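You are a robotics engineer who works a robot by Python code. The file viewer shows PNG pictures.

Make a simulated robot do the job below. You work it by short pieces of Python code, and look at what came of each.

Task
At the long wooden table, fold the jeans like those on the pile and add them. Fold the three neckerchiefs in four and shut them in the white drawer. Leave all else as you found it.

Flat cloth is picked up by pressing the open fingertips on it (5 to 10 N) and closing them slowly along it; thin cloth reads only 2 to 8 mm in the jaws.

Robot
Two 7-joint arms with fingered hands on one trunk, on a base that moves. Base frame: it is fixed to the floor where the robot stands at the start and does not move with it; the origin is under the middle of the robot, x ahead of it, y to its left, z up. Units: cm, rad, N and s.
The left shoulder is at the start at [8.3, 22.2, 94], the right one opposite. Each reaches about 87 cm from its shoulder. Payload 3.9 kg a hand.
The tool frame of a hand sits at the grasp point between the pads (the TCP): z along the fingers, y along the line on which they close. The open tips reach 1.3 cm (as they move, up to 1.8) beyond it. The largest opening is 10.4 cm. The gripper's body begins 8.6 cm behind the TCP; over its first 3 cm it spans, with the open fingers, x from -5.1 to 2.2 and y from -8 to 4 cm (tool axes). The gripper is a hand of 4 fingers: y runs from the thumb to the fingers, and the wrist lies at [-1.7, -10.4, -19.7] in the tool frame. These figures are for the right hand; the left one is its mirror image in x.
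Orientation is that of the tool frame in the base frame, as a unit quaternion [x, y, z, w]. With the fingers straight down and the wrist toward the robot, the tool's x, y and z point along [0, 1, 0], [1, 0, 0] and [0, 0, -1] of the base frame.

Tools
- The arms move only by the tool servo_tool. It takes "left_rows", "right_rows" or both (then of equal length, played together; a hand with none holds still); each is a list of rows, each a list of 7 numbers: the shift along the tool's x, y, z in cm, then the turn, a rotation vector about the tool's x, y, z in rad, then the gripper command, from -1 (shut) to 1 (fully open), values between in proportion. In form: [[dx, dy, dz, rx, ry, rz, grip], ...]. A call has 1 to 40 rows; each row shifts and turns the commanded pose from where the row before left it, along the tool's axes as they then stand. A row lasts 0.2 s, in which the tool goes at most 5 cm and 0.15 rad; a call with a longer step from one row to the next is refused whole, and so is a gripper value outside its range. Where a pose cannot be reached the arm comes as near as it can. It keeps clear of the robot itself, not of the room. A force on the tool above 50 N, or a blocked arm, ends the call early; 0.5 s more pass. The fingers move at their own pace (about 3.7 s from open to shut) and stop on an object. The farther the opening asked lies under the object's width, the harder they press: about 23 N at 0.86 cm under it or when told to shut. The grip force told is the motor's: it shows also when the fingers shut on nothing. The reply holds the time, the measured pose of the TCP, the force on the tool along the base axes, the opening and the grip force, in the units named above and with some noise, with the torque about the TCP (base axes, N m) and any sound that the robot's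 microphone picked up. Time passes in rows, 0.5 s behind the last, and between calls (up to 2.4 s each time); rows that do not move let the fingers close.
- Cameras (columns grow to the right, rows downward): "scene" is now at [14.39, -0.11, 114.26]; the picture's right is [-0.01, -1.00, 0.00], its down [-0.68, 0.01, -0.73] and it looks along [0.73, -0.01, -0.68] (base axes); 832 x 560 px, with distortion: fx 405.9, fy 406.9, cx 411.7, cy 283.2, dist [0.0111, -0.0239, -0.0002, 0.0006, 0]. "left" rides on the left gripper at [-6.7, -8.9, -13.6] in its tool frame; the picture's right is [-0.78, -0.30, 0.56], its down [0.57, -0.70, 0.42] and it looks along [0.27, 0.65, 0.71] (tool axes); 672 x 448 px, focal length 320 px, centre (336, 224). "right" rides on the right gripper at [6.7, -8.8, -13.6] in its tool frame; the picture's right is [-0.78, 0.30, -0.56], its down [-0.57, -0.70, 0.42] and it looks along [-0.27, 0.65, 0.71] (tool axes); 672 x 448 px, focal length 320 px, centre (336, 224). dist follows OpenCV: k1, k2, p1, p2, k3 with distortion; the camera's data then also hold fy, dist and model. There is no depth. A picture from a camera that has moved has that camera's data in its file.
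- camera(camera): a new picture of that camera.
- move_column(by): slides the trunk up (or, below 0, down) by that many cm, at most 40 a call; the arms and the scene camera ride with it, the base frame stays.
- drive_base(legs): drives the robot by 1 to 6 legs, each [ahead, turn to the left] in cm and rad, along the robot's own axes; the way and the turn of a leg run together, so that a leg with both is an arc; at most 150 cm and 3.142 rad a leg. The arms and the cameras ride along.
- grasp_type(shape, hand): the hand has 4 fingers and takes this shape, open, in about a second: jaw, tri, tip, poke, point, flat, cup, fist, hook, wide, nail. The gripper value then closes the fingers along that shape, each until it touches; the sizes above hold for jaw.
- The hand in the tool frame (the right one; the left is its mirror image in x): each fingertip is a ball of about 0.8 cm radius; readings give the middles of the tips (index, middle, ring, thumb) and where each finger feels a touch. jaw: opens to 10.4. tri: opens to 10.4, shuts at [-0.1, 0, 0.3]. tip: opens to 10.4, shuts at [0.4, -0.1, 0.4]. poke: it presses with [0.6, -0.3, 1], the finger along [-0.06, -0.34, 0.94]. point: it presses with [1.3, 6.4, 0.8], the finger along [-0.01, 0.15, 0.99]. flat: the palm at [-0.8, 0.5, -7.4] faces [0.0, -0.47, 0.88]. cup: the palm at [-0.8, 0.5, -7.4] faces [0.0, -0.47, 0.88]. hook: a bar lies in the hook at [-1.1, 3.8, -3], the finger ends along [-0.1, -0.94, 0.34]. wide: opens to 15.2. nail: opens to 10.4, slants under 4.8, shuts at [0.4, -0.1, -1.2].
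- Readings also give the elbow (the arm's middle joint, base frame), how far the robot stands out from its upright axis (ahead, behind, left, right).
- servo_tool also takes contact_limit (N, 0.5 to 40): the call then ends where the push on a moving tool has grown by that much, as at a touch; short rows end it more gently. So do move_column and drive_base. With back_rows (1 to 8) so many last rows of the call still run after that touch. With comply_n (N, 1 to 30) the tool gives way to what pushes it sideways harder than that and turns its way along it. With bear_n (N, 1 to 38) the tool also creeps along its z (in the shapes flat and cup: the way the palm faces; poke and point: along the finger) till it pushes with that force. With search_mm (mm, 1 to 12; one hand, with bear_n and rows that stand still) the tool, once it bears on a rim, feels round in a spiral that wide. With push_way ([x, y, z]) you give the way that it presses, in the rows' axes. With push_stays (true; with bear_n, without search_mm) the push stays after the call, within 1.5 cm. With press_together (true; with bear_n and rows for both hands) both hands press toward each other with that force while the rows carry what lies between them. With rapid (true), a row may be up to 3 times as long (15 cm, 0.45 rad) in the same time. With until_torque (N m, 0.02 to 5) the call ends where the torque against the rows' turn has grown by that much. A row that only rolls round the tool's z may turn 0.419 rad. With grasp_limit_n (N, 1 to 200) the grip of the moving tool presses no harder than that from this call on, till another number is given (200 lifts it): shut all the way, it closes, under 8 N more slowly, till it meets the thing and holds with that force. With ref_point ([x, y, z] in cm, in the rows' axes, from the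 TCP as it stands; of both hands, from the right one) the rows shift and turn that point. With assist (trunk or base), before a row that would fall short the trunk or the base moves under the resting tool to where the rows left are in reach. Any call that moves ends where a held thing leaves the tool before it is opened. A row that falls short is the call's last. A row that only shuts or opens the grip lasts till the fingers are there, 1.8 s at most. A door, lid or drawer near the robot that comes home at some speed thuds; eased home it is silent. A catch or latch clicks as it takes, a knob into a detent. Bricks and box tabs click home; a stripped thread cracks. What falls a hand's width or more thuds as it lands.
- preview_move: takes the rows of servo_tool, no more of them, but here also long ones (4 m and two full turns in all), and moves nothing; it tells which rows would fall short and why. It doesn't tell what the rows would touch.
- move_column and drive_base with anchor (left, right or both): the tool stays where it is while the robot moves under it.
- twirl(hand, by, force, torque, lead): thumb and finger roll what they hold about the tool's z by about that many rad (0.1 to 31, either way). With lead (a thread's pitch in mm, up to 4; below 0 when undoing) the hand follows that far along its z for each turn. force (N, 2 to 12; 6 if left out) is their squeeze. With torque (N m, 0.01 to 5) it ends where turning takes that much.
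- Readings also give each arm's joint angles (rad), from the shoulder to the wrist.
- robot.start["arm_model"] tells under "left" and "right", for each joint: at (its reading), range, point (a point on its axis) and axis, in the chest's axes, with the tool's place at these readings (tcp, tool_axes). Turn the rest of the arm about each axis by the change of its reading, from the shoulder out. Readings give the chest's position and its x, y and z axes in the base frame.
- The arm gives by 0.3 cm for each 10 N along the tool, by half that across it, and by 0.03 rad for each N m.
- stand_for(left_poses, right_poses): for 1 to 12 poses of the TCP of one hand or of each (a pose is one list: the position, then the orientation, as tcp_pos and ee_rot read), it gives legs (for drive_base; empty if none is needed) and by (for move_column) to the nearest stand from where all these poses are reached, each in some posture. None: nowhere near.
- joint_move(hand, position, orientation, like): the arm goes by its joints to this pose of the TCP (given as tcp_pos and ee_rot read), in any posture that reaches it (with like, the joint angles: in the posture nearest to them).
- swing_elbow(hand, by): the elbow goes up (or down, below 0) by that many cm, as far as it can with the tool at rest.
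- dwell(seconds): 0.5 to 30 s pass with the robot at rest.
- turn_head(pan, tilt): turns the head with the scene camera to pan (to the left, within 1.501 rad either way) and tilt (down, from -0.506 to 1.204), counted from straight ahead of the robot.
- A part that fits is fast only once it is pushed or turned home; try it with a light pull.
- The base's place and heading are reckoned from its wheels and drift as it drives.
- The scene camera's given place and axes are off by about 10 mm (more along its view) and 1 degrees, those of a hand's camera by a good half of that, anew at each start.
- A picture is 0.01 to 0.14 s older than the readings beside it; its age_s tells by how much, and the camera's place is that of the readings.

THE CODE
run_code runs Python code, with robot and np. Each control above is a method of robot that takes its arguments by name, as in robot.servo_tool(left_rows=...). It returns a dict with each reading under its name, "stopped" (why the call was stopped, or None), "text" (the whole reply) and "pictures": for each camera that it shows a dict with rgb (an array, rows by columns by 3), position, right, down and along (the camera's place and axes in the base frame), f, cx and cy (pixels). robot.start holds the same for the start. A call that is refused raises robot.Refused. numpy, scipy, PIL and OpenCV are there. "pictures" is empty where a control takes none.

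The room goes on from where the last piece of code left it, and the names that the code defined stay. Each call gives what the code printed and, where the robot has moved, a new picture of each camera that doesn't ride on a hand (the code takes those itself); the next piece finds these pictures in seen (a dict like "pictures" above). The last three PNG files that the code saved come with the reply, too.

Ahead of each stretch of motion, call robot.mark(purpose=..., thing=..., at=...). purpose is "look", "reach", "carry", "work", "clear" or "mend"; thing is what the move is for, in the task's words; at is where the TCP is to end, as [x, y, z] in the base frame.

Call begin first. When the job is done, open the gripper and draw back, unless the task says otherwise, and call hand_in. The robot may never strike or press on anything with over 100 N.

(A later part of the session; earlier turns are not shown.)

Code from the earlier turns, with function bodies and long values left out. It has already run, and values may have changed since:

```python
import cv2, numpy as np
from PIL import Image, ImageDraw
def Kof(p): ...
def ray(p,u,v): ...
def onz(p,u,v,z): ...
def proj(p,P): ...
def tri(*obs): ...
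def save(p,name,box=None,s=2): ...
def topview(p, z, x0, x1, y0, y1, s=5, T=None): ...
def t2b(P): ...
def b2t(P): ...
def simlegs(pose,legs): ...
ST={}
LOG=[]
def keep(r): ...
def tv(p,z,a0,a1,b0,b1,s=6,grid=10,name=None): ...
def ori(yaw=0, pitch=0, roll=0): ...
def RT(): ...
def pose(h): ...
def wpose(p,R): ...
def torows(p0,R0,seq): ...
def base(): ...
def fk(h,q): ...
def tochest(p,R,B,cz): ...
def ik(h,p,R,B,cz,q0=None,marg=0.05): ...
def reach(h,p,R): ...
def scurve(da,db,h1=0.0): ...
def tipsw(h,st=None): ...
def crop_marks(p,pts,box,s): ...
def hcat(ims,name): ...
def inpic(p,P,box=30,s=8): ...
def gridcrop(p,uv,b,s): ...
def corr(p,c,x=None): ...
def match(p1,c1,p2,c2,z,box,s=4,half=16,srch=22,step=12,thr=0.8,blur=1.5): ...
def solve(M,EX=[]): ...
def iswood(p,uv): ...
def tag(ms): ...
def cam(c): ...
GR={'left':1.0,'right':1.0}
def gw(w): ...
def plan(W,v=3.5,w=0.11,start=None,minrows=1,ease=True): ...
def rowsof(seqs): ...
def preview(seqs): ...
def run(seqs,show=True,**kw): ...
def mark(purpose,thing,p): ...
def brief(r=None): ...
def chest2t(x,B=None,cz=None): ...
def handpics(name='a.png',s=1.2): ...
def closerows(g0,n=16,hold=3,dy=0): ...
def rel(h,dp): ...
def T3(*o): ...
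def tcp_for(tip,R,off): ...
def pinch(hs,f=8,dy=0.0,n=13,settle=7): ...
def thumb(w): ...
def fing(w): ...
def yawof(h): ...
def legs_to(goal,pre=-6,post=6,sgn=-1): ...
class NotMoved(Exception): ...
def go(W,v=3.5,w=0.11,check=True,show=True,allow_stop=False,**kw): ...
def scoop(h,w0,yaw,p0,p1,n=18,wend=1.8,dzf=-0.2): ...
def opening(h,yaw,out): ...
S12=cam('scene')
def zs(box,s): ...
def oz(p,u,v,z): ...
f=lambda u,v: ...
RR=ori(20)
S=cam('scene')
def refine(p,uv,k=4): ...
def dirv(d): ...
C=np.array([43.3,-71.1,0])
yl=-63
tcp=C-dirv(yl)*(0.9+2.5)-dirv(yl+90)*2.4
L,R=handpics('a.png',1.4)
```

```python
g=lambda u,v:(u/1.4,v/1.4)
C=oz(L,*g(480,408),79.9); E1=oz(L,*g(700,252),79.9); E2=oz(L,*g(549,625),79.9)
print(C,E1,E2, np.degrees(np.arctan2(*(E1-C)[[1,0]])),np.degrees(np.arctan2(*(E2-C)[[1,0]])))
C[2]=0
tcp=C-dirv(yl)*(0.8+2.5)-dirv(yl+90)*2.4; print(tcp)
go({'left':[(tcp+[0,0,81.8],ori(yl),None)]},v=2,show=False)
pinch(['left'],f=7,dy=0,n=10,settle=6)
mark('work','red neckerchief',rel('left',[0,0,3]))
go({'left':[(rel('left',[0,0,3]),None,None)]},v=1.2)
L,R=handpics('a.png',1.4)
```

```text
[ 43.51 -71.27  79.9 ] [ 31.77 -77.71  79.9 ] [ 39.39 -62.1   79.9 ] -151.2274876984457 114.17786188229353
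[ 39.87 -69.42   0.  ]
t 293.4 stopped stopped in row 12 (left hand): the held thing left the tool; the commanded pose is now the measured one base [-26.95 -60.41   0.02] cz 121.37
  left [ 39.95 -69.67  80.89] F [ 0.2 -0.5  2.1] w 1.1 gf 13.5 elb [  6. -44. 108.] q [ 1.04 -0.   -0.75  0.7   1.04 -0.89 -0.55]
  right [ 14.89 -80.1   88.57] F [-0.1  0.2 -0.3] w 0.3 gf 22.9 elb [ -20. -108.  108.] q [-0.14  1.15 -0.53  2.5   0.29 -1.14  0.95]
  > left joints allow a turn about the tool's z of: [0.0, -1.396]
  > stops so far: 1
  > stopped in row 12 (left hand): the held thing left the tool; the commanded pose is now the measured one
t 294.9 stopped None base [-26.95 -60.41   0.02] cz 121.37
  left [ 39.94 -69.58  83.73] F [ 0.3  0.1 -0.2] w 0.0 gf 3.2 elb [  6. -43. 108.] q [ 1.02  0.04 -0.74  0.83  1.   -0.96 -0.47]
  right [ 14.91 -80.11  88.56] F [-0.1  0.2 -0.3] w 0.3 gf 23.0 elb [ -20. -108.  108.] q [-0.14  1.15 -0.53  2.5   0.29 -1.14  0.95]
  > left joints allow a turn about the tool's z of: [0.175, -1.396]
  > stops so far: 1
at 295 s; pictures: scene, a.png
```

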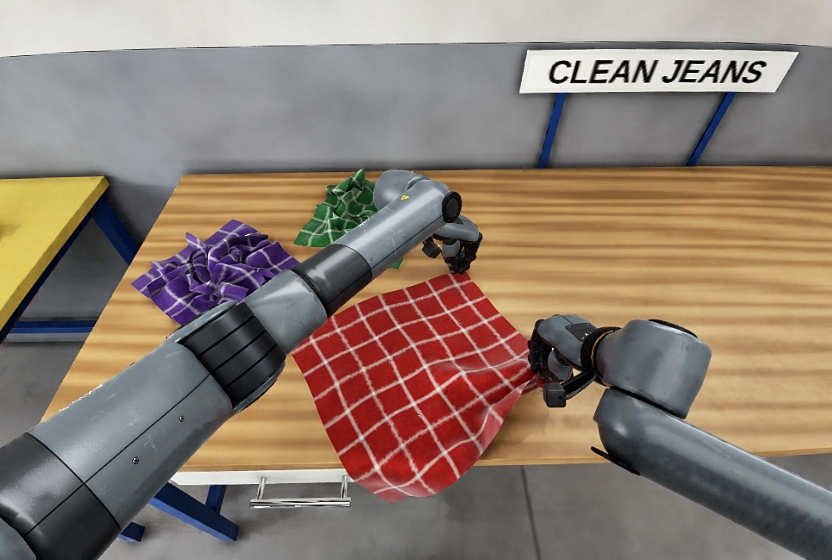

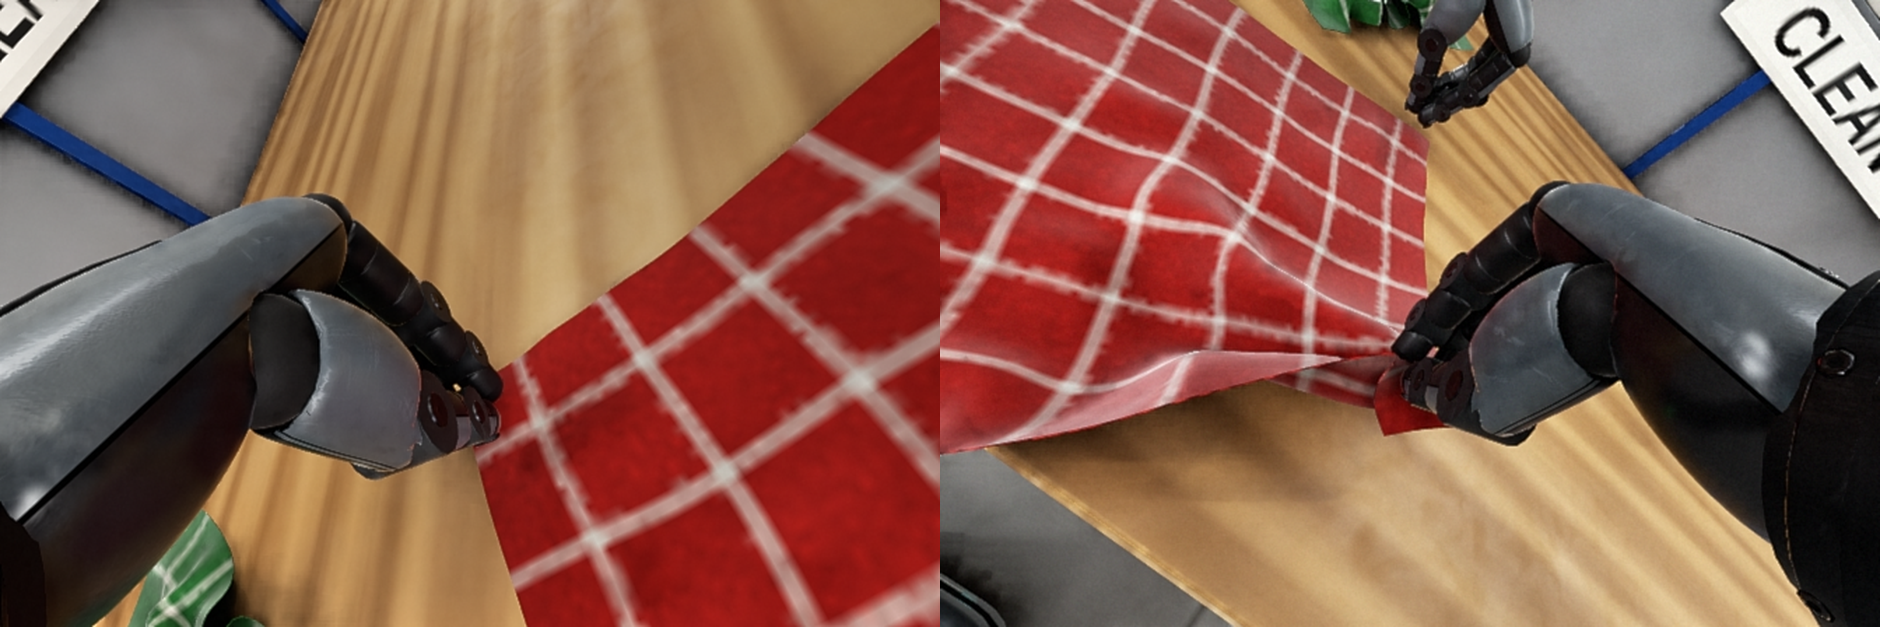

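```python
print(LOG[-2][:2500])
print('cross now',oz(L,*g(541,423),79.9),oz(L,*g(644,361),79.9),oz(L,*g(724,473),79.9))
Lb=L
for t in LOG:
    if 'left_mean force' in t or 'right_mean force' in t:
        print([l[:90] for l in t.split('\n') if l.startswith(('time','left_gripper_w','right_gripper_w','left_mean','right_mean','left_tcp','right_tcp'))])
```

```text
time: 293.4
left_tcp_pos: [111.49, -14.9, 80.89]
left_ee_rot: [0.904, 0.427, 0.003, 0.002]
left_contact_force: [0.4, -0.4, 2.1]
left_torque: [-0.04, -0.03, 0.0]
left_gripper_width: 1.1
left_finger_force: 13.5
left_shape: jaw
left_fingertips: [[-0.74, 1.02, 0.18], [1.15, 1.35, 0.3], [2.99, 1.08, 0.04], [-0.07, -0.53, 0.08]]
left_joint angles: [1.038, -0.003, -0.75, 0.696, 1.045, -0.89, -0.546]
left_elbow: [70.01, -5.5, 107.89]
right_tcp_pos: [92.8, -34.59, 88.57]
right_ee_rot: [0.471, 0.882, -0.004, -0.002]
right_contact_force: [-0.2, 0.1, -0.3]
right_torque: [0.0, -0.03, -0.01]
right_gripper_width: 0.3
right_finger_force: 22.9
right_shape: jaw
right_fingertips: [[0.76, 1.08, 0.41], [-1.08, 1.1, 0.47], [-2.96, 0.37, -0.01], [-0.19, -0.18, -0.06]]
right_joint angles: [-0.138, 1.152, -0.529, 2.501, 0.293, -1.141, 0.949]
right_elbow: [72.7, -74.27, 108.09]
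left joints allow a turn about the tool's z of: [0.0, -1.396]
trunk travel left (down, up): [-66.6, 27.4]
robot x, y, heading: [46.57, -33.52, 0.437]
stands out: [73.0, 24.0, 29.0, 56.0]
chest position: [46.5, -33.42, 121.37]
chest axes: [[0.9061, 0.4231, 0.0002], [-0.4231, 0.9061, 0.0], [-0.0002, -0.0001, 1.0]]
head pan, tilt: [-0.002, 0.85]
stops so far: 1
stopped in row 12 (left hand): the held thing left the tool; the commanded pose is now the measured one
cross now [ 39.02 -69.99  79.9 ] [ 34.5  -72.13  79.9 ] [ 32.37 -67.81  79.9 ]
['time: 42.7', 'left_tcp_pos: [128.32, -17.27, 80.89]', 'left_mean force: [0.11, 0.37, 2.77]', 'left_gripper_width: 8.22', 'right_tcp_pos: [167.5, -96.58, 81.29]', 'right_mean force: [0.48, 0.46, 3.77]', 'right_gripper_width: 7.85']
['time: 52.0', 'left_tcp_pos: [128.29, -17.45, 80.95]', 'left_mean force: [-0.85, -1.56, 7.01]', 'left_gripper_width: 0.8', 'right_tcp_pos: [167.44, -96.52, 81.21]', 'right_mean force: [-0.94, 0.66, 6.89]', 'right_gripper_width: 0.93']
['time: 93.2', 'left_tcp_pos: [82.75, -38.89, 95.01]', 'left_mean force: [-0.06, -0.08, 0.22]', 'left_gripper_width: 5.97', 'right_tcp_pos: [128.46, -116.67, 81.83]', 'right_mean force: [-0.31, -0.25, 3.5]', 'right_gripper_width: 5.53']
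['time: 97.4', 'left_tcp_pos: [82.75, -38.9, 95.04]', 'left_mean force: [0.08, 0.12, -0.06]', 'left_gripper_width: 5.97', 'right_tcp_pos: [127.59, -114.49, 81.58]', 'right_mean force: [0.49, -1.96, 7.22]', 'right_gripper_width: 1.15']
['time: 119.3', 'left_tcp_pos: [109.33, -68.93, 84.06]', 'left_mean force: [0.28, -0.31, -0.09]', 'left_gripper_width: 0.62', 'right_tcp_pos: [112.97, -102.04, 98.03]', 'right_mean force: [0.14, 0.38, -0.31]', 'right_gripper_width: 4.88']
['time: 129.4', 'left_tcp_pos: [115.93, -59.3, 85.96]', 'left_mean force: [-0.03, -0.57, -0.31]', 'left_gripper_width: 0.57', 'right_tcp_pos: [106.41, -69.93, 83.2]', 'right_mean force: [0.95, 0.19, 0.12]', 'right_gripper_width: 0.0']
['time: 141.9', 'left_tcp_pos: [115.92, -59.26, 85.92]', 'left_mean force: [0.2, -0.55, -0.21]', 'left_gripper_width: 0.28', 'right_tcp_pos: [105.78, -62.69, 82.48]', 'right_mean force: [0.64, 0.23, 0.06]', 'right_gripper_width: 0.75']
['time: 160.5', 'left_tcp_pos: [98.09, -28.05, 81.41]', 'left_mean force: [-1.29, 3.17, 9.26]', 'left_gripper_width: 1.3', 'right_tcp_pos: [137.82, -92.93, 94.84]', 'right_mean force: [0.19, 0.14, -0.38]', 'right_gripper_width: 4.85']
['time: 192.6', 'left_tcp_pos: [101.32, -43.88, 96.0]', 'left_mean force: [0.11, 0.13, 0.0]', 'left_gripper_width: 6.1', 'right_tcp_pos: [111.77, -70.78, 80.85]', 'right_mean force: [0.46, -1.02, 9.83]', 'right_gripper_width: 15.15']
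['time: 232.4', 'left_tcp_pos: [120.4, -85.3, 81.98]', 'left_mean force: [-0.07, 0.78, 1.82]', 'left_gripper_width: 6.3', 'right_tcp_pos: [130.29, -110.37, 82.17]', 'right_mean force: [0.64, -0.39, 1.21]', 'right_gripper_width: 5.15']
['time: 240.3', 'left_tcp_pos: [120.72, -87.4, 81.9]', 'left_mean force: [-1.04, 3.92, 9.24]', 'left_gripper_width: 2.1', 'right_tcp_pos: [129.63, -108.93, 82.1]', 'right_mean force: [1.07, -2.3, 8.2]', 'right_gripper_width: 1.75']
['time: 281.8', 'left_tcp_pos: [74.43, 4.43, 92.06]', 'left_mean force: [0.27, 0.0, 0.17]', 'left_gripper_width: 3.5', 'right_tcp_pos: [84.38, -15.09, 80.92]', 'right_mean force: [1.48, 1.29, 7.32]', 'right_gripper_width: 0.95']
at 295 s; pictures: none, as the robot has not moved
```

```python
for t in LOG:
    if 'held thing' in t:
        print([l[:110] for l in t.split('\n') if l.startswith(('time','left_gripper_w','right_gripper_w','stopped','left_finger_f','right_finger_f','left_contact','right_contact'))])
B=base();cz=ST['chest position'][2]
for h,p,o in [('left',(38.5,-69.5,81),(-20,)),('left',(38.5,-69.5,81),(-30,)),('left',(38.5,-69.5,81),(-40,)),('left',(36,-63,84),(10,10)),('left',(36,-63,84),(25,10)),('left',(40,-63,97),(25,10)),('left',(16,-63,83),(25,0)),('left',(16,-63,83),(10,0)),
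              ('right',(39,-94,84),(73,)),('right',(41,-94,97),(73,)),('right',(16,-94,83),(73,))]:
    print(h,p,o,[np.round(x,2) for x in ik(h,np.array(p,float),ori(*o),B,cz)])
print(ST['left_fingertips'],ST['text'][-600:])
```

```text
['time: 138.5', 'left_contact_force: [0.2, -0.7, -0.2]', 'left_gripper_width: 0.28', 'left_finger_force: 23.0', 'right_contact_force: [0.3, 0.3, 0.1]', 'right_gripper_width: 3.75', 'right_finger_force: 0.0', 'stopped in row 2 (right hand): the held thing left the tool; the commanded pose is now the measured one']
['time: 293.4', 'left_contact_force: [0.4, -0.4, 2.1]', 'left_gripper_width: 1.1', 'left_finger_force: 13.5', 'right_contact_force: [-0.2, 0.1, -0.3]', 'right_gripper_width: 0.3', 'right_finger_force: 22.9', 'stopped in row 12 (left hand): the held thing left the tool; the commanded pose is now the measured one']
left (38.5, -69.5, 81) (-20,) [array([ 0.77, -0.05, -0.76,  1.01,  0.17, -1.  ,  0.6 ]), np.float64(0.0), np.float64(0.0)]
left (38.5, -69.5, 81) (-30,) [array([ 0.78, -0.02, -0.74,  1.02,  0.31, -0.96,  0.37]), np.float64(0.0), np.float64(0.0)]
left (38.5, -69.5, 81) (-40,) [array([ 0.81,  0.02, -0.75,  1.02,  0.5 , -0.93,  0.14]), np.float64(0.0), np.float64(0.0)]
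left (36, -63, 84) (10, 10) [array([ 0.55,  0.02, -0.8 ,  1.31, -0.33, -1.27,  1.16]), np.float64(0.0), np.float64(0.0)]
left (36, -63, 84) (25, 10) [array([ 0.66, -0.01, -0.89,  1.19, -0.3 , -1.46,  1.46]), np.float64(0.0), np.float64(0.0)]
left (40, -63, 97) (25, 10) [array([ 0.89, -0.01, -0.74,  1.23, -0.18, -1.62,  1.29]), np.float64(0.0), np.float64(0.0)]
left (16, -63, 83) (25, 0) [array([ 0.15,  0.03, -1.01,  1.79, -0.52, -1.74,  1.36]), np.float64(0.0), np.float64(0.0)]
left (16, -63, 83) (10, 0) [array([ 0.09,  0.08, -0.99,  1.88, -0.48, -1.59,  1.11]), np.float64(0.0), np.float64(0.0)]
right (39, -94, 84) (73,) [array([ 0.78,  0.65, -0.22,  0.83,  1.33, -1.46, -1.35]), np.float64(0.01), np.float64(0.0)]
right (41, -94, 97) (73,) [array([ 0.92,  0.73, -0.19,  0.93,  1.35, -1.64, -1.18]), np.float64(0.01), np.float64(0.0)]
right (16, -94, 83) (73,) [array([-0.18,  0.99,  0.02,  1.97,  1.53, -1.28, -1.05]), np.float64(0.0), np.float64(0.0)]
[[-0.65, 0.56, 0.44], [1.1, 0.42, 0.41], [3.03, 0.37, 0.06], [-0.06, -0.55, 0.33]] e: 23.0
right_shape: jaw
right_fingertips: [[0.76, 1.08, 0.41], [-1.08, 1.1, 0.47], [-2.96, 0.37, -0.01], [-0.19, -0.18, -0.06]]
right_joint angles: [-0.138, 1.152, -0.529, 2.501, 0.293, -1.141, 0.949]
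right_elbow: [72.7, -74.27, 108.09]
left joints allow a turn about the tool's z of: [0.175, -1.396]
trunk travel left (down, up): [-66.6, 27.4]
robot x, y, heading: [46.57, -33.52, 0.437]
stands out: [73.0, 24.0, 29.0, 56.0]
chest position: [46.52, -33.41, 121.37]
chest axes: [[0.9061, 0.4231, -0.0001], [-0.4231, 0.9061, 0.0001], [0.0001, 0.0, 1.0]]
head pan, tilt: [-0.002, 0.85]
stops so far: 1
at 295 s; pictures: none, as the robot has not moved
```

```python
def pinch2(hs,w,f=8,keepd='thumb',settle=6):
    n=int(np.ceil((w-0.3)/2.8/0.2)); kw={}
    for h in hs:
        k=keepd[h] if isinstance(keepd,dict) else keepd
        d={'thumb':-1,'fingers':1,'mid':0.03}[k]*(w-0.4)/2
        kw[h+'_rows']=[[0,0,0,0,0,0,GR[h]]]*settle+[[0,d/n,0,0,0,0,-1]]*n+[[0,0,0,0,0,0,-1]]*3
    r=keep(robot.servo_tool(bear_n=f,**kw))
    for h in hs: GR[h]=-1
    brief(); return r
tcp=np.array([38.03,-68.9,0])
mark('mend','red neckerchief',tcp+[0,0,81])
go({'left':[(tcp+[0.3,-0.1,83.4],ori(-32,-2),gw(4.5)),(tcp+[0,0,81.7],ori(-30,-2),gw(4.5))]},v=1.0,show=False)
print(b2t(tipsw('left')))
pinch2(['left'],4.5,f=8)
print(b2t(tipsw('left')))
L,R=handpics('a.png',1.4)
```

```text
[[ 40.1  -71.26  81.27]
 [ 41.17 -69.49  81.23]
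 [ 42.16 -67.74  81.46]
 [ 35.28 -67.44  81.61]]
t 301.8 stopped None base [-26.95 -60.41   0.02] cz 121.29
  left [ 36.17 -68.1   81.08] F [-0.6  0.2  7.8] w 0.0 gf 23.2 elb [  2. -39. 102.] q [ 0.78  0.14 -0.92  1.2   0.43 -1.    0.5 ]
  right [ 14.83 -80.11  88.6 ] F [ 0.   0.  -0.3] w 0.3 gf 22.5 elb [ -20. -108.  108.] q [-0.14  1.15 -0.53  2.5   0.3  -1.14  0.95]
  > left_mean force: [1.0, -0.36, 7.84]
  > right_mean force: [-0.03, 0.0, -0.43]
  > left joints allow a turn about the tool's z of: [1.047, -1.047]
  > stops so far: 1
[[ 36.15 -68.98  80.5 ]
 [ 36.78 -67.23  80.7 ]
 [ 37.6  -65.65  81.  ]
 [ 36.05 -67.89  80.81]]
at 302 s; pictures: scene, a.png
```

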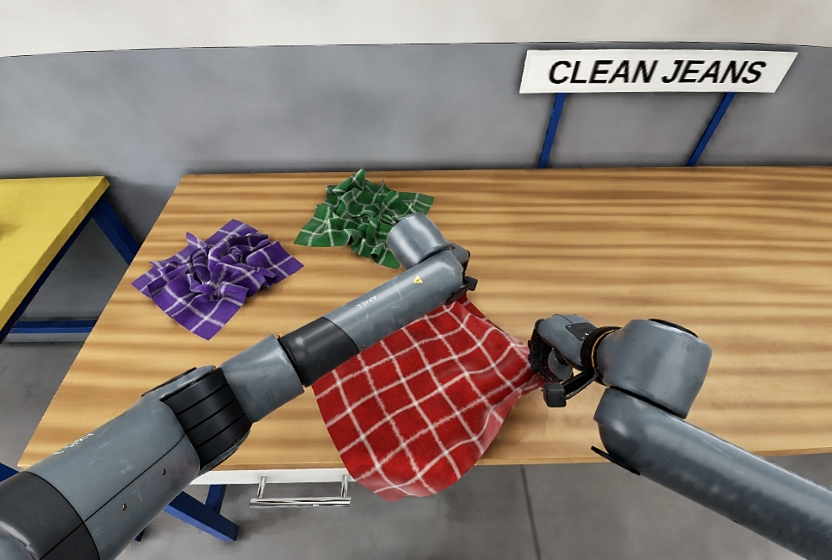

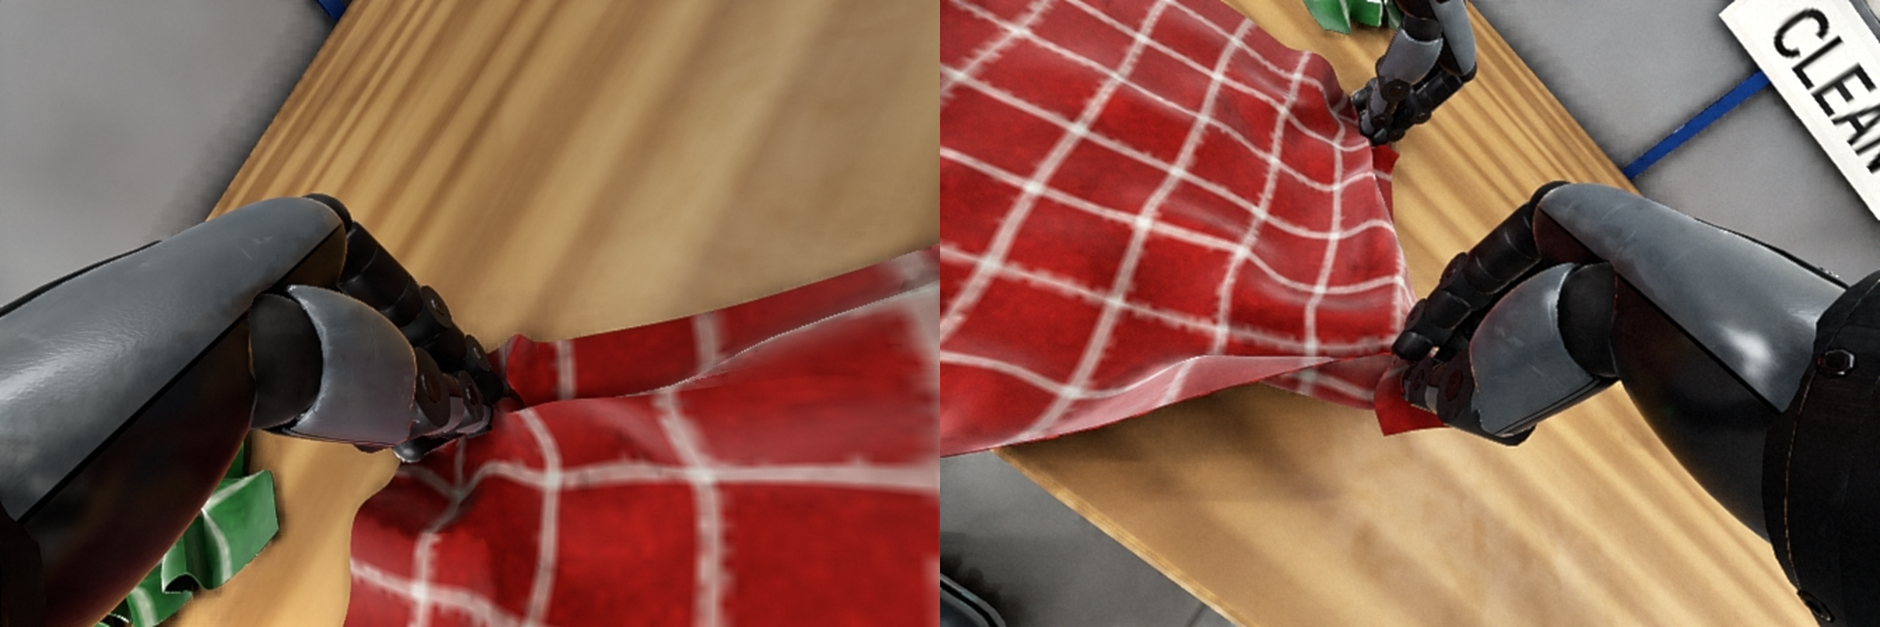

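```python
mark('work','red neckerchief',rel('left',[0,0,3.5]))
go({'left':[(rel('left',[0.5,0,3.5]),None,None)]},v=1.2,allow_stop=True)
L,R=handpics('a.png',1.4); print(ST['left_fingertips'])
```

```text
t 303.3 stopped None base [-26.95 -60.41   0.02] cz 121.35
  left [ 36.72 -67.91  84.02] F [ 0.   0.1 -0.5] w 0.0 gf 22.9 elb [  4. -38. 104.] q [ 0.84  0.19 -0.94  1.26  0.5  -1.05  0.53]
  right [ 14.92 -80.13  88.57] F [-0.1  0.  -0.4] w 0.3 gf 22.7 elb [ -20. -108.  108.] q [-0.14  1.15 -0.53  2.5   0.29 -1.14  0.95]
  > left joints allow a turn about the tool's z of: [1.047, -1.222]
  > stops so far: 1
[[-0.67, 0.55, 0.53], [1.03, 0.2, 0.35], [3.03, 0.08, 0.03], [0.14, -0.33, 0.38]]
at 303 s; pictures: scene, a.png
```

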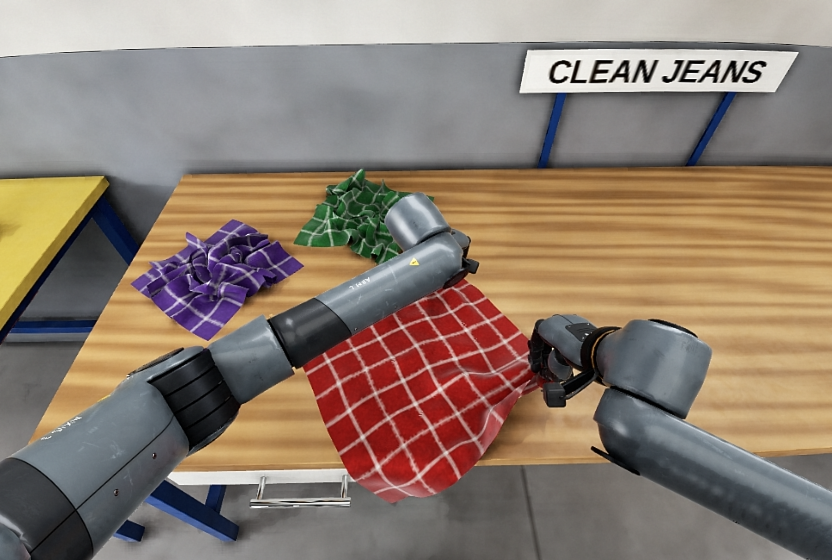

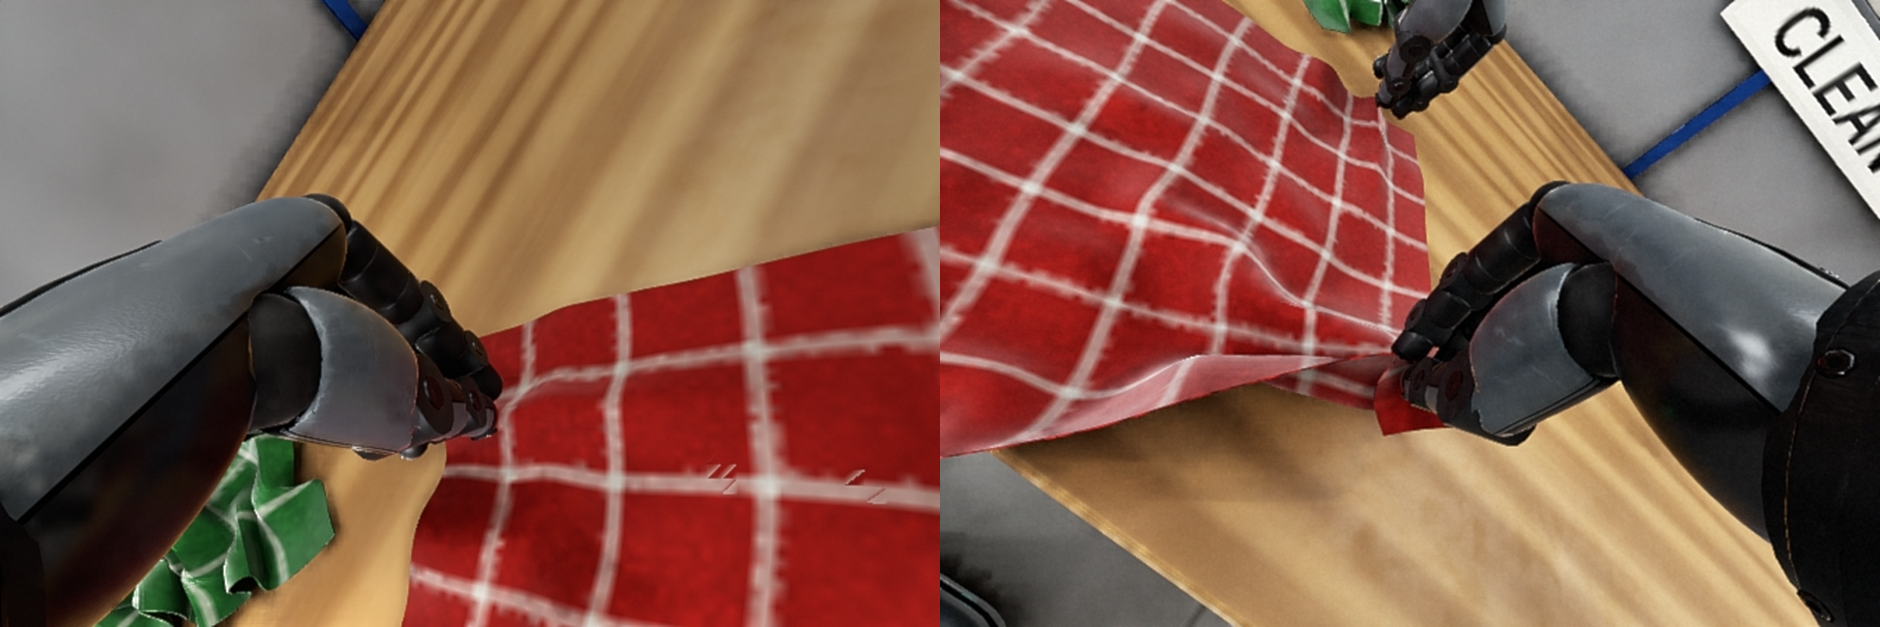

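```python
def crop(p,box,s): 
    im=Image.fromarray(p['rgb']).crop(box); return im.resize((int(im.width*s),int(im.height*s)),Image.LANCZOS)
hcat([crop(S12,(280,280,400,350),8),crop(R,(290,0,400,130),4.3)],'a.png')
hcat([crop(R,(270,200,420,330),5),crop(L,(270,200,420,340),4.6)],'b.png')
print(robot.start['text'][:3000])
```

```text
time: 0.0
left_tcp_pos: [51.33, 20.39, 85.91]
left_ee_rot: [0.708, 0.706, -0.003, -0.003]
left_contact_force: [0.0, 0.0, 0.0]
left_torque: [0.0, 0.0, 0.0]
left_gripper_width: 10.38
left_finger_force: 0.1
left_shape: jaw
left_fingertips: [[-1.16, 5.87, 0.28], [1.05, 5.98, 0.45], [3.51, 6.07, -0.02], [0.03, -6.0, 0.12]]
left_joint angles: [0.681, 1.105, -0.286, 2.354, 1.019, -1.765, 0.997]
left_elbow: [23.51, 45.7, 86.29]
right_tcp_pos: [54.61, -26.63, 86.93]
right_ee_rot: [0.708, 0.707, -0.002, 0.001]
right_contact_force: [0.0, 0.0, 0.0]
right_torque: [0.0, 0.0, 0.0]
right_gripper_width: 10.38
right_finger_force: 0.1
right_shape: jaw
right_fingertips: [[1.13, 5.95, 0.24], [-1.03, 5.97, 0.4], [-3.45, 5.83, -0.04], [-0.02, -6.0, 0.17]]
right_joint angles: [0.953, 1.576, -0.572, 1.871, -1.707, 1.307, -2.55]
right_elbow: [18.29, -49.12, 98.8]
trunk travel left (down, up): [-38.8, 55.2]
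robot x, y, heading: [-0.04, 0.16, 0.001]
stands out: [62.0, 24.0, 53.0, 56.0]
chest position: [0.02, -0.01, 93.51]
chest axes: [[1.0, 0.0, -0.0001], [0.0, 1.0, 0.0], [0.0001, 0.0, 1.0]]
head pan, tilt: [-0.012, 0.754]
at 303 s; pictures: a.png, b.png
```

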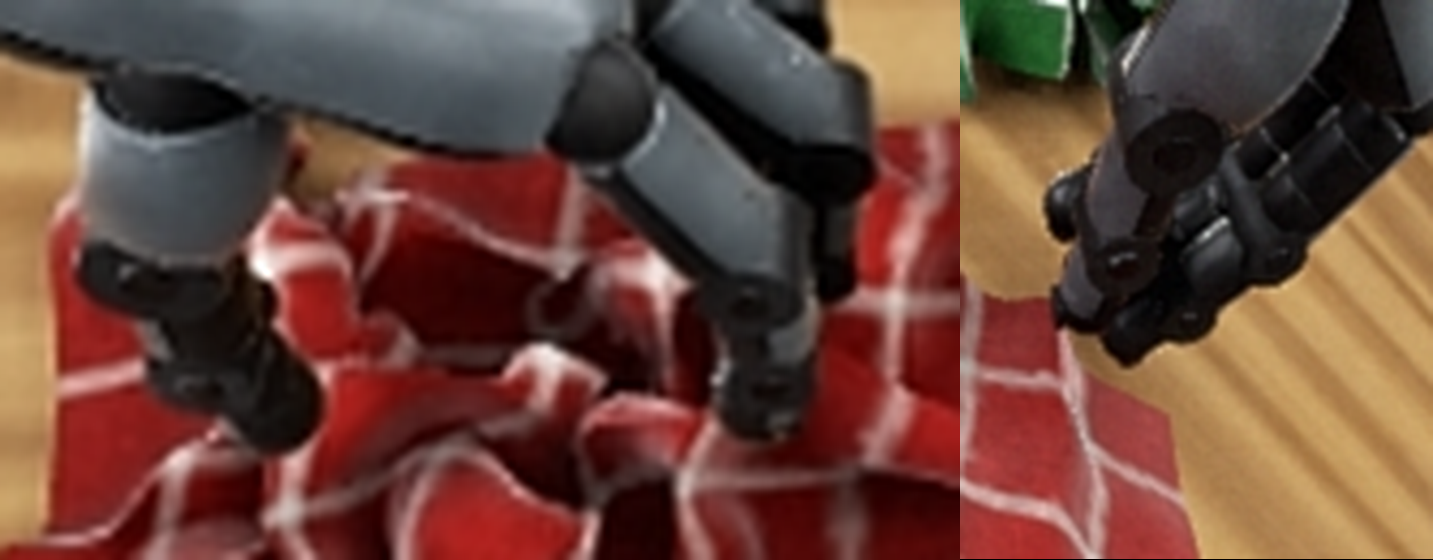

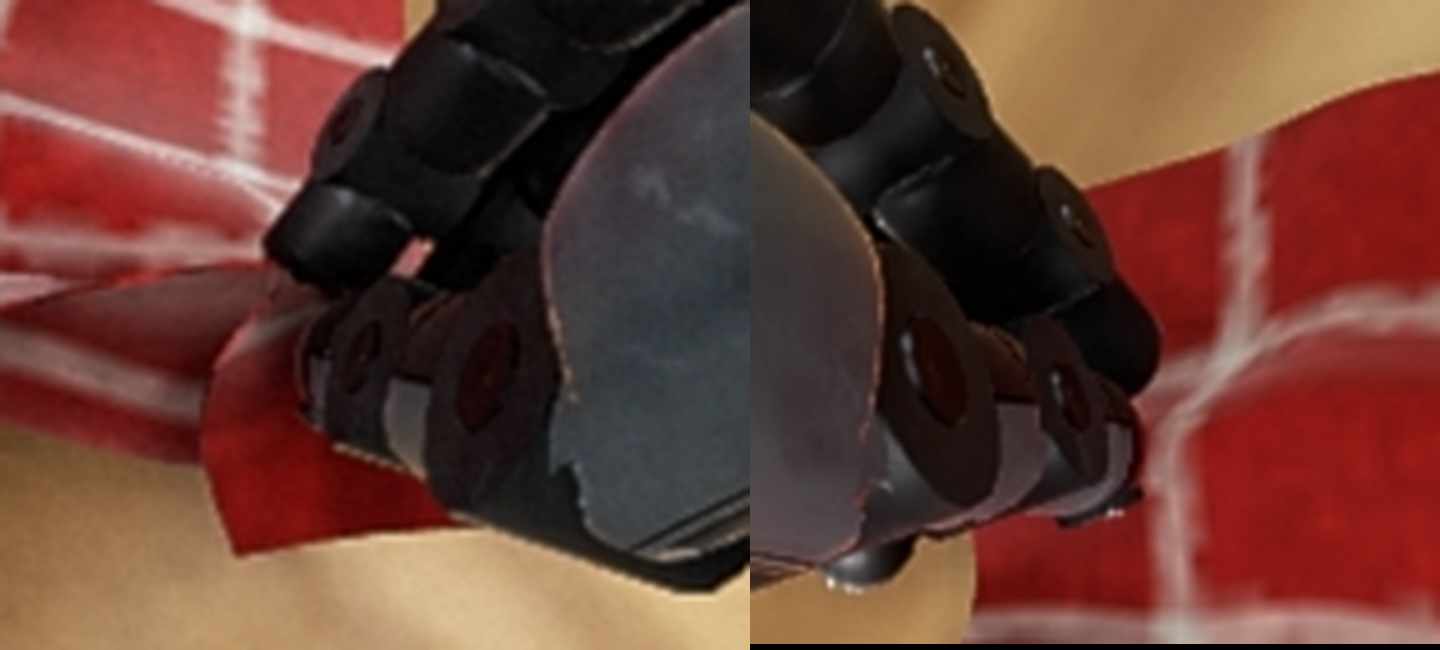

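```python
S=cam('scene')
hcat([crop(R,(250,20,370,180),6),crop(L,(280,180,520,448),3.6)],'a.png')
tv(L,80.0,25,50,-82,-55,30,5,'t.png'); tv(R,80.2,25,50,-82,-55,30,5,'b.png')
print([l for t in LOG for l in t.split('\n') if 'touch' in l][:10])
```

```text
['right_touch: [[1.22, 1.26, 1.31], -, -, -]', 'right_touch: [-, -, -, [0.37, -4.13, 1.32]]', 'left_touch: [-, -, -, [-0.4, -4.56, 1.31]]']
at 304 s; pictures: a.png, t.png, b.png
```

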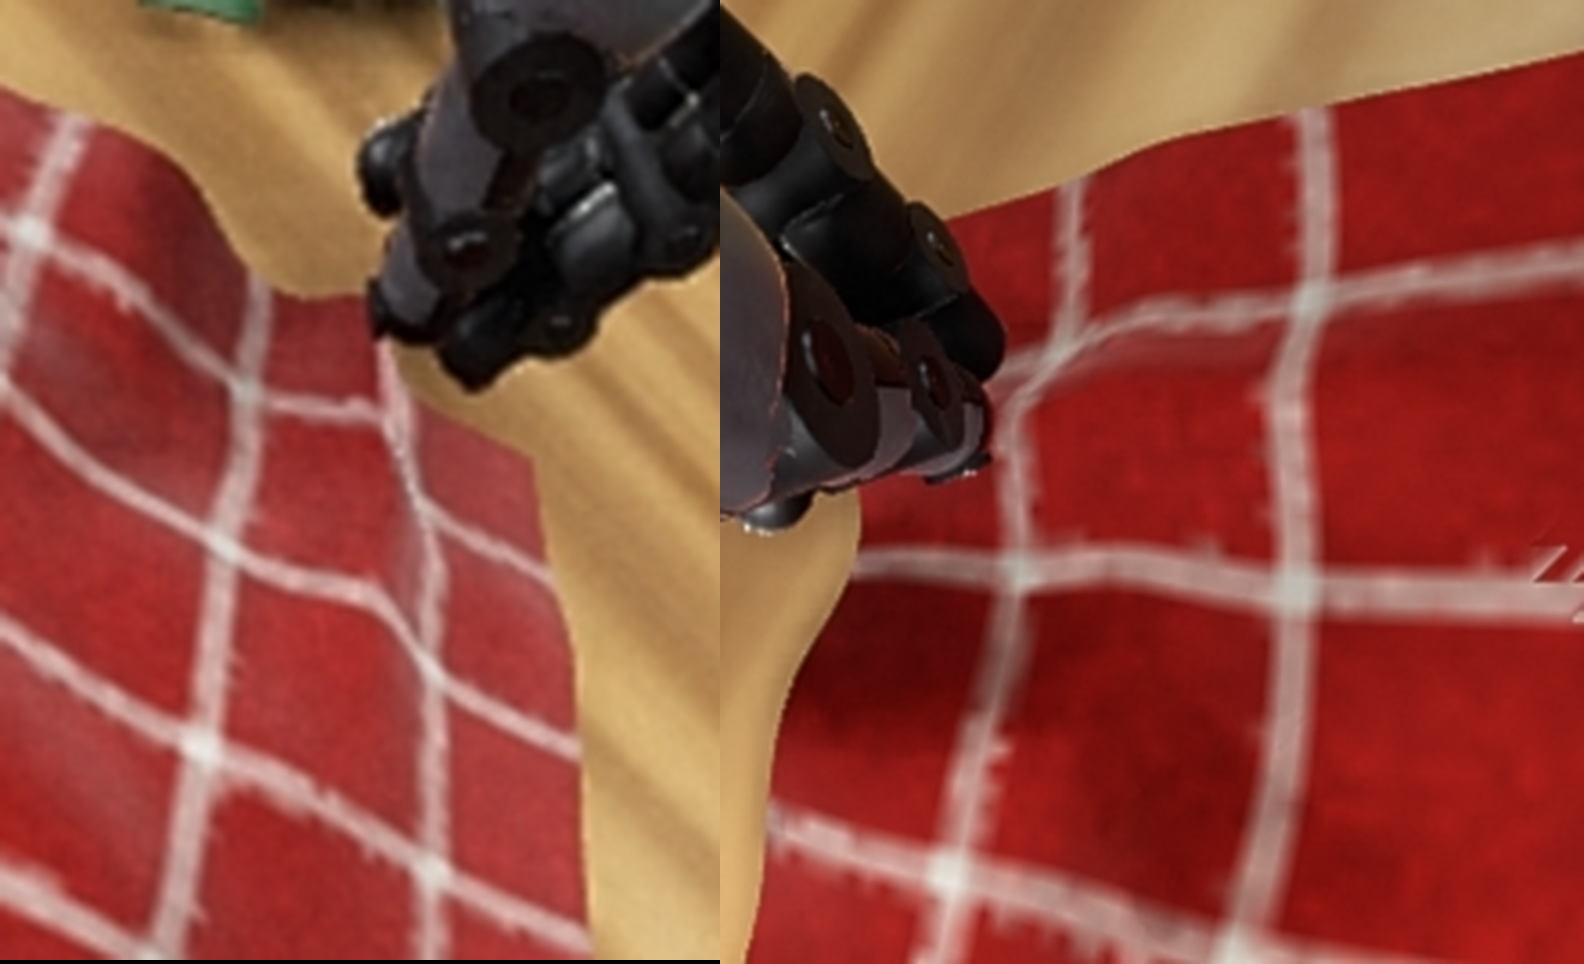

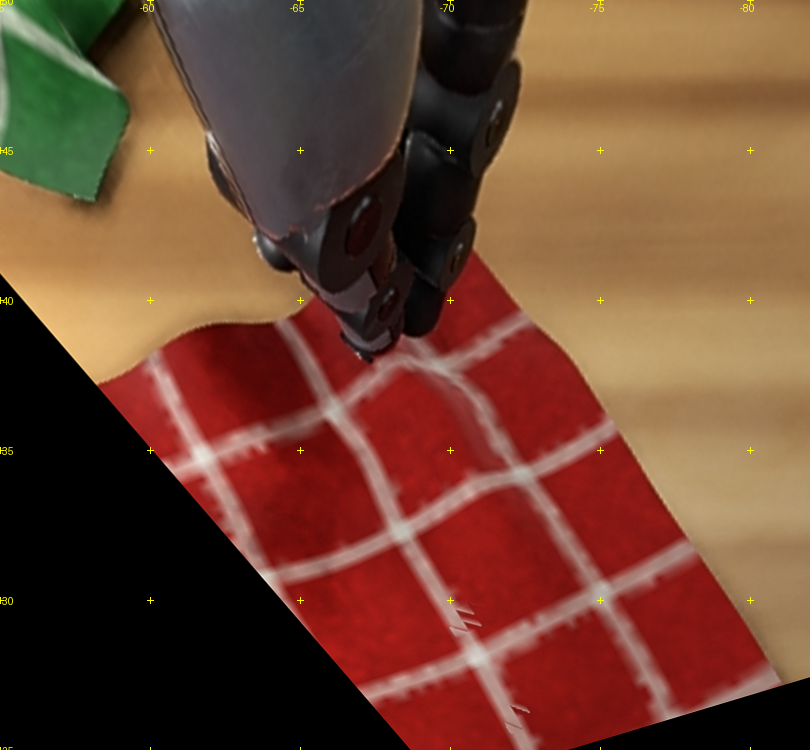

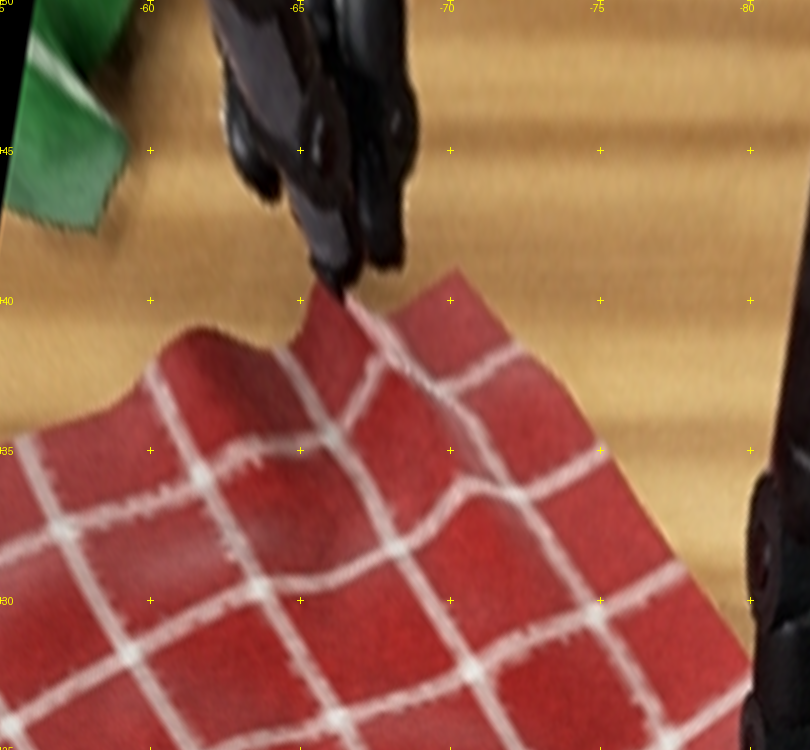

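```python
yl=-65; F=np.array([39.7,-71.4,0]); w=5.0
tcp=F-dirv(yl)*(w/2+0.78); print(tcp)
mark('mend','red neckerchief',tcp+[0,0,81])
go({'left':[(tcp+[0,0,84.0],ori(-58),gw(w)),(tcp+[0,0,81.7],ori(yl),gw(w))]},v=1.2,show=False)
print(b2t(tipsw('left')))
L,R=handpics('b.png',1.4)
g0=GR['left']; g1=gw(2.4)
rows=[[0,0,0,0,0,0,g0]]*6+[[0,0.01,0,0,0,0,g0+(g1-g0)*(i+1)/6] for i in range(6)]+[[0,0,0,0,0,0,g1]]*2
keep(robot.servo_tool(left_rows=rows,bear_n=9,push_stays=True)); GR['left']=g1; brief()
print(b2t(tipsw('left')))
L,R=handpics('c.png',1.4)
hcat([crop(R,(250,20,370,180),6),crop(L,(280,180,520,448),3.6)],'a.png')
```

```text
[ 38.31 -68.43   0.  ]
[[ 38.87 -71.87  81.31]
 [ 40.68 -70.97  81.31]
 [ 42.55 -70.16  81.56]
 [ 36.81 -65.35  81.38]]
t 310.3 stopped None base [-26.95 -60.41   0.02] cz 121.37
  left [ 38.36 -68.68  80.9 ] F [-0.3 -0.3 10.4] w 1.93 gf 1.2 elb [  6. -40. 107.] q [ 1.    0.13 -0.91  0.9   1.13 -0.88 -0.46]
  right [ 14.83 -80.11  88.6 ] F [-0.2  0.1 -0.4] w 0.3 gf 22.9 elb [ -20. -108.  108.] q [-0.14  1.15 -0.53  2.5   0.29 -1.14  0.95]
  > left_mean force: [0.6, -1.01, 9.08]
  > left_still pressing with: 9
  > right_mean force: [-0.13, 0.04, -0.39]
  > left joints allow a turn about the tool's z of: [0.175, -1.571]
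  > stops so far: 1
[[ 38.33 -70.38  80.53]
 [ 40.17 -69.86  80.64]
 [ 41.7  -68.63  80.81]
 [ 37.82 -67.58  80.8 ]]
at 310 s; pictures: scene, b.png, c.png, a.png
```

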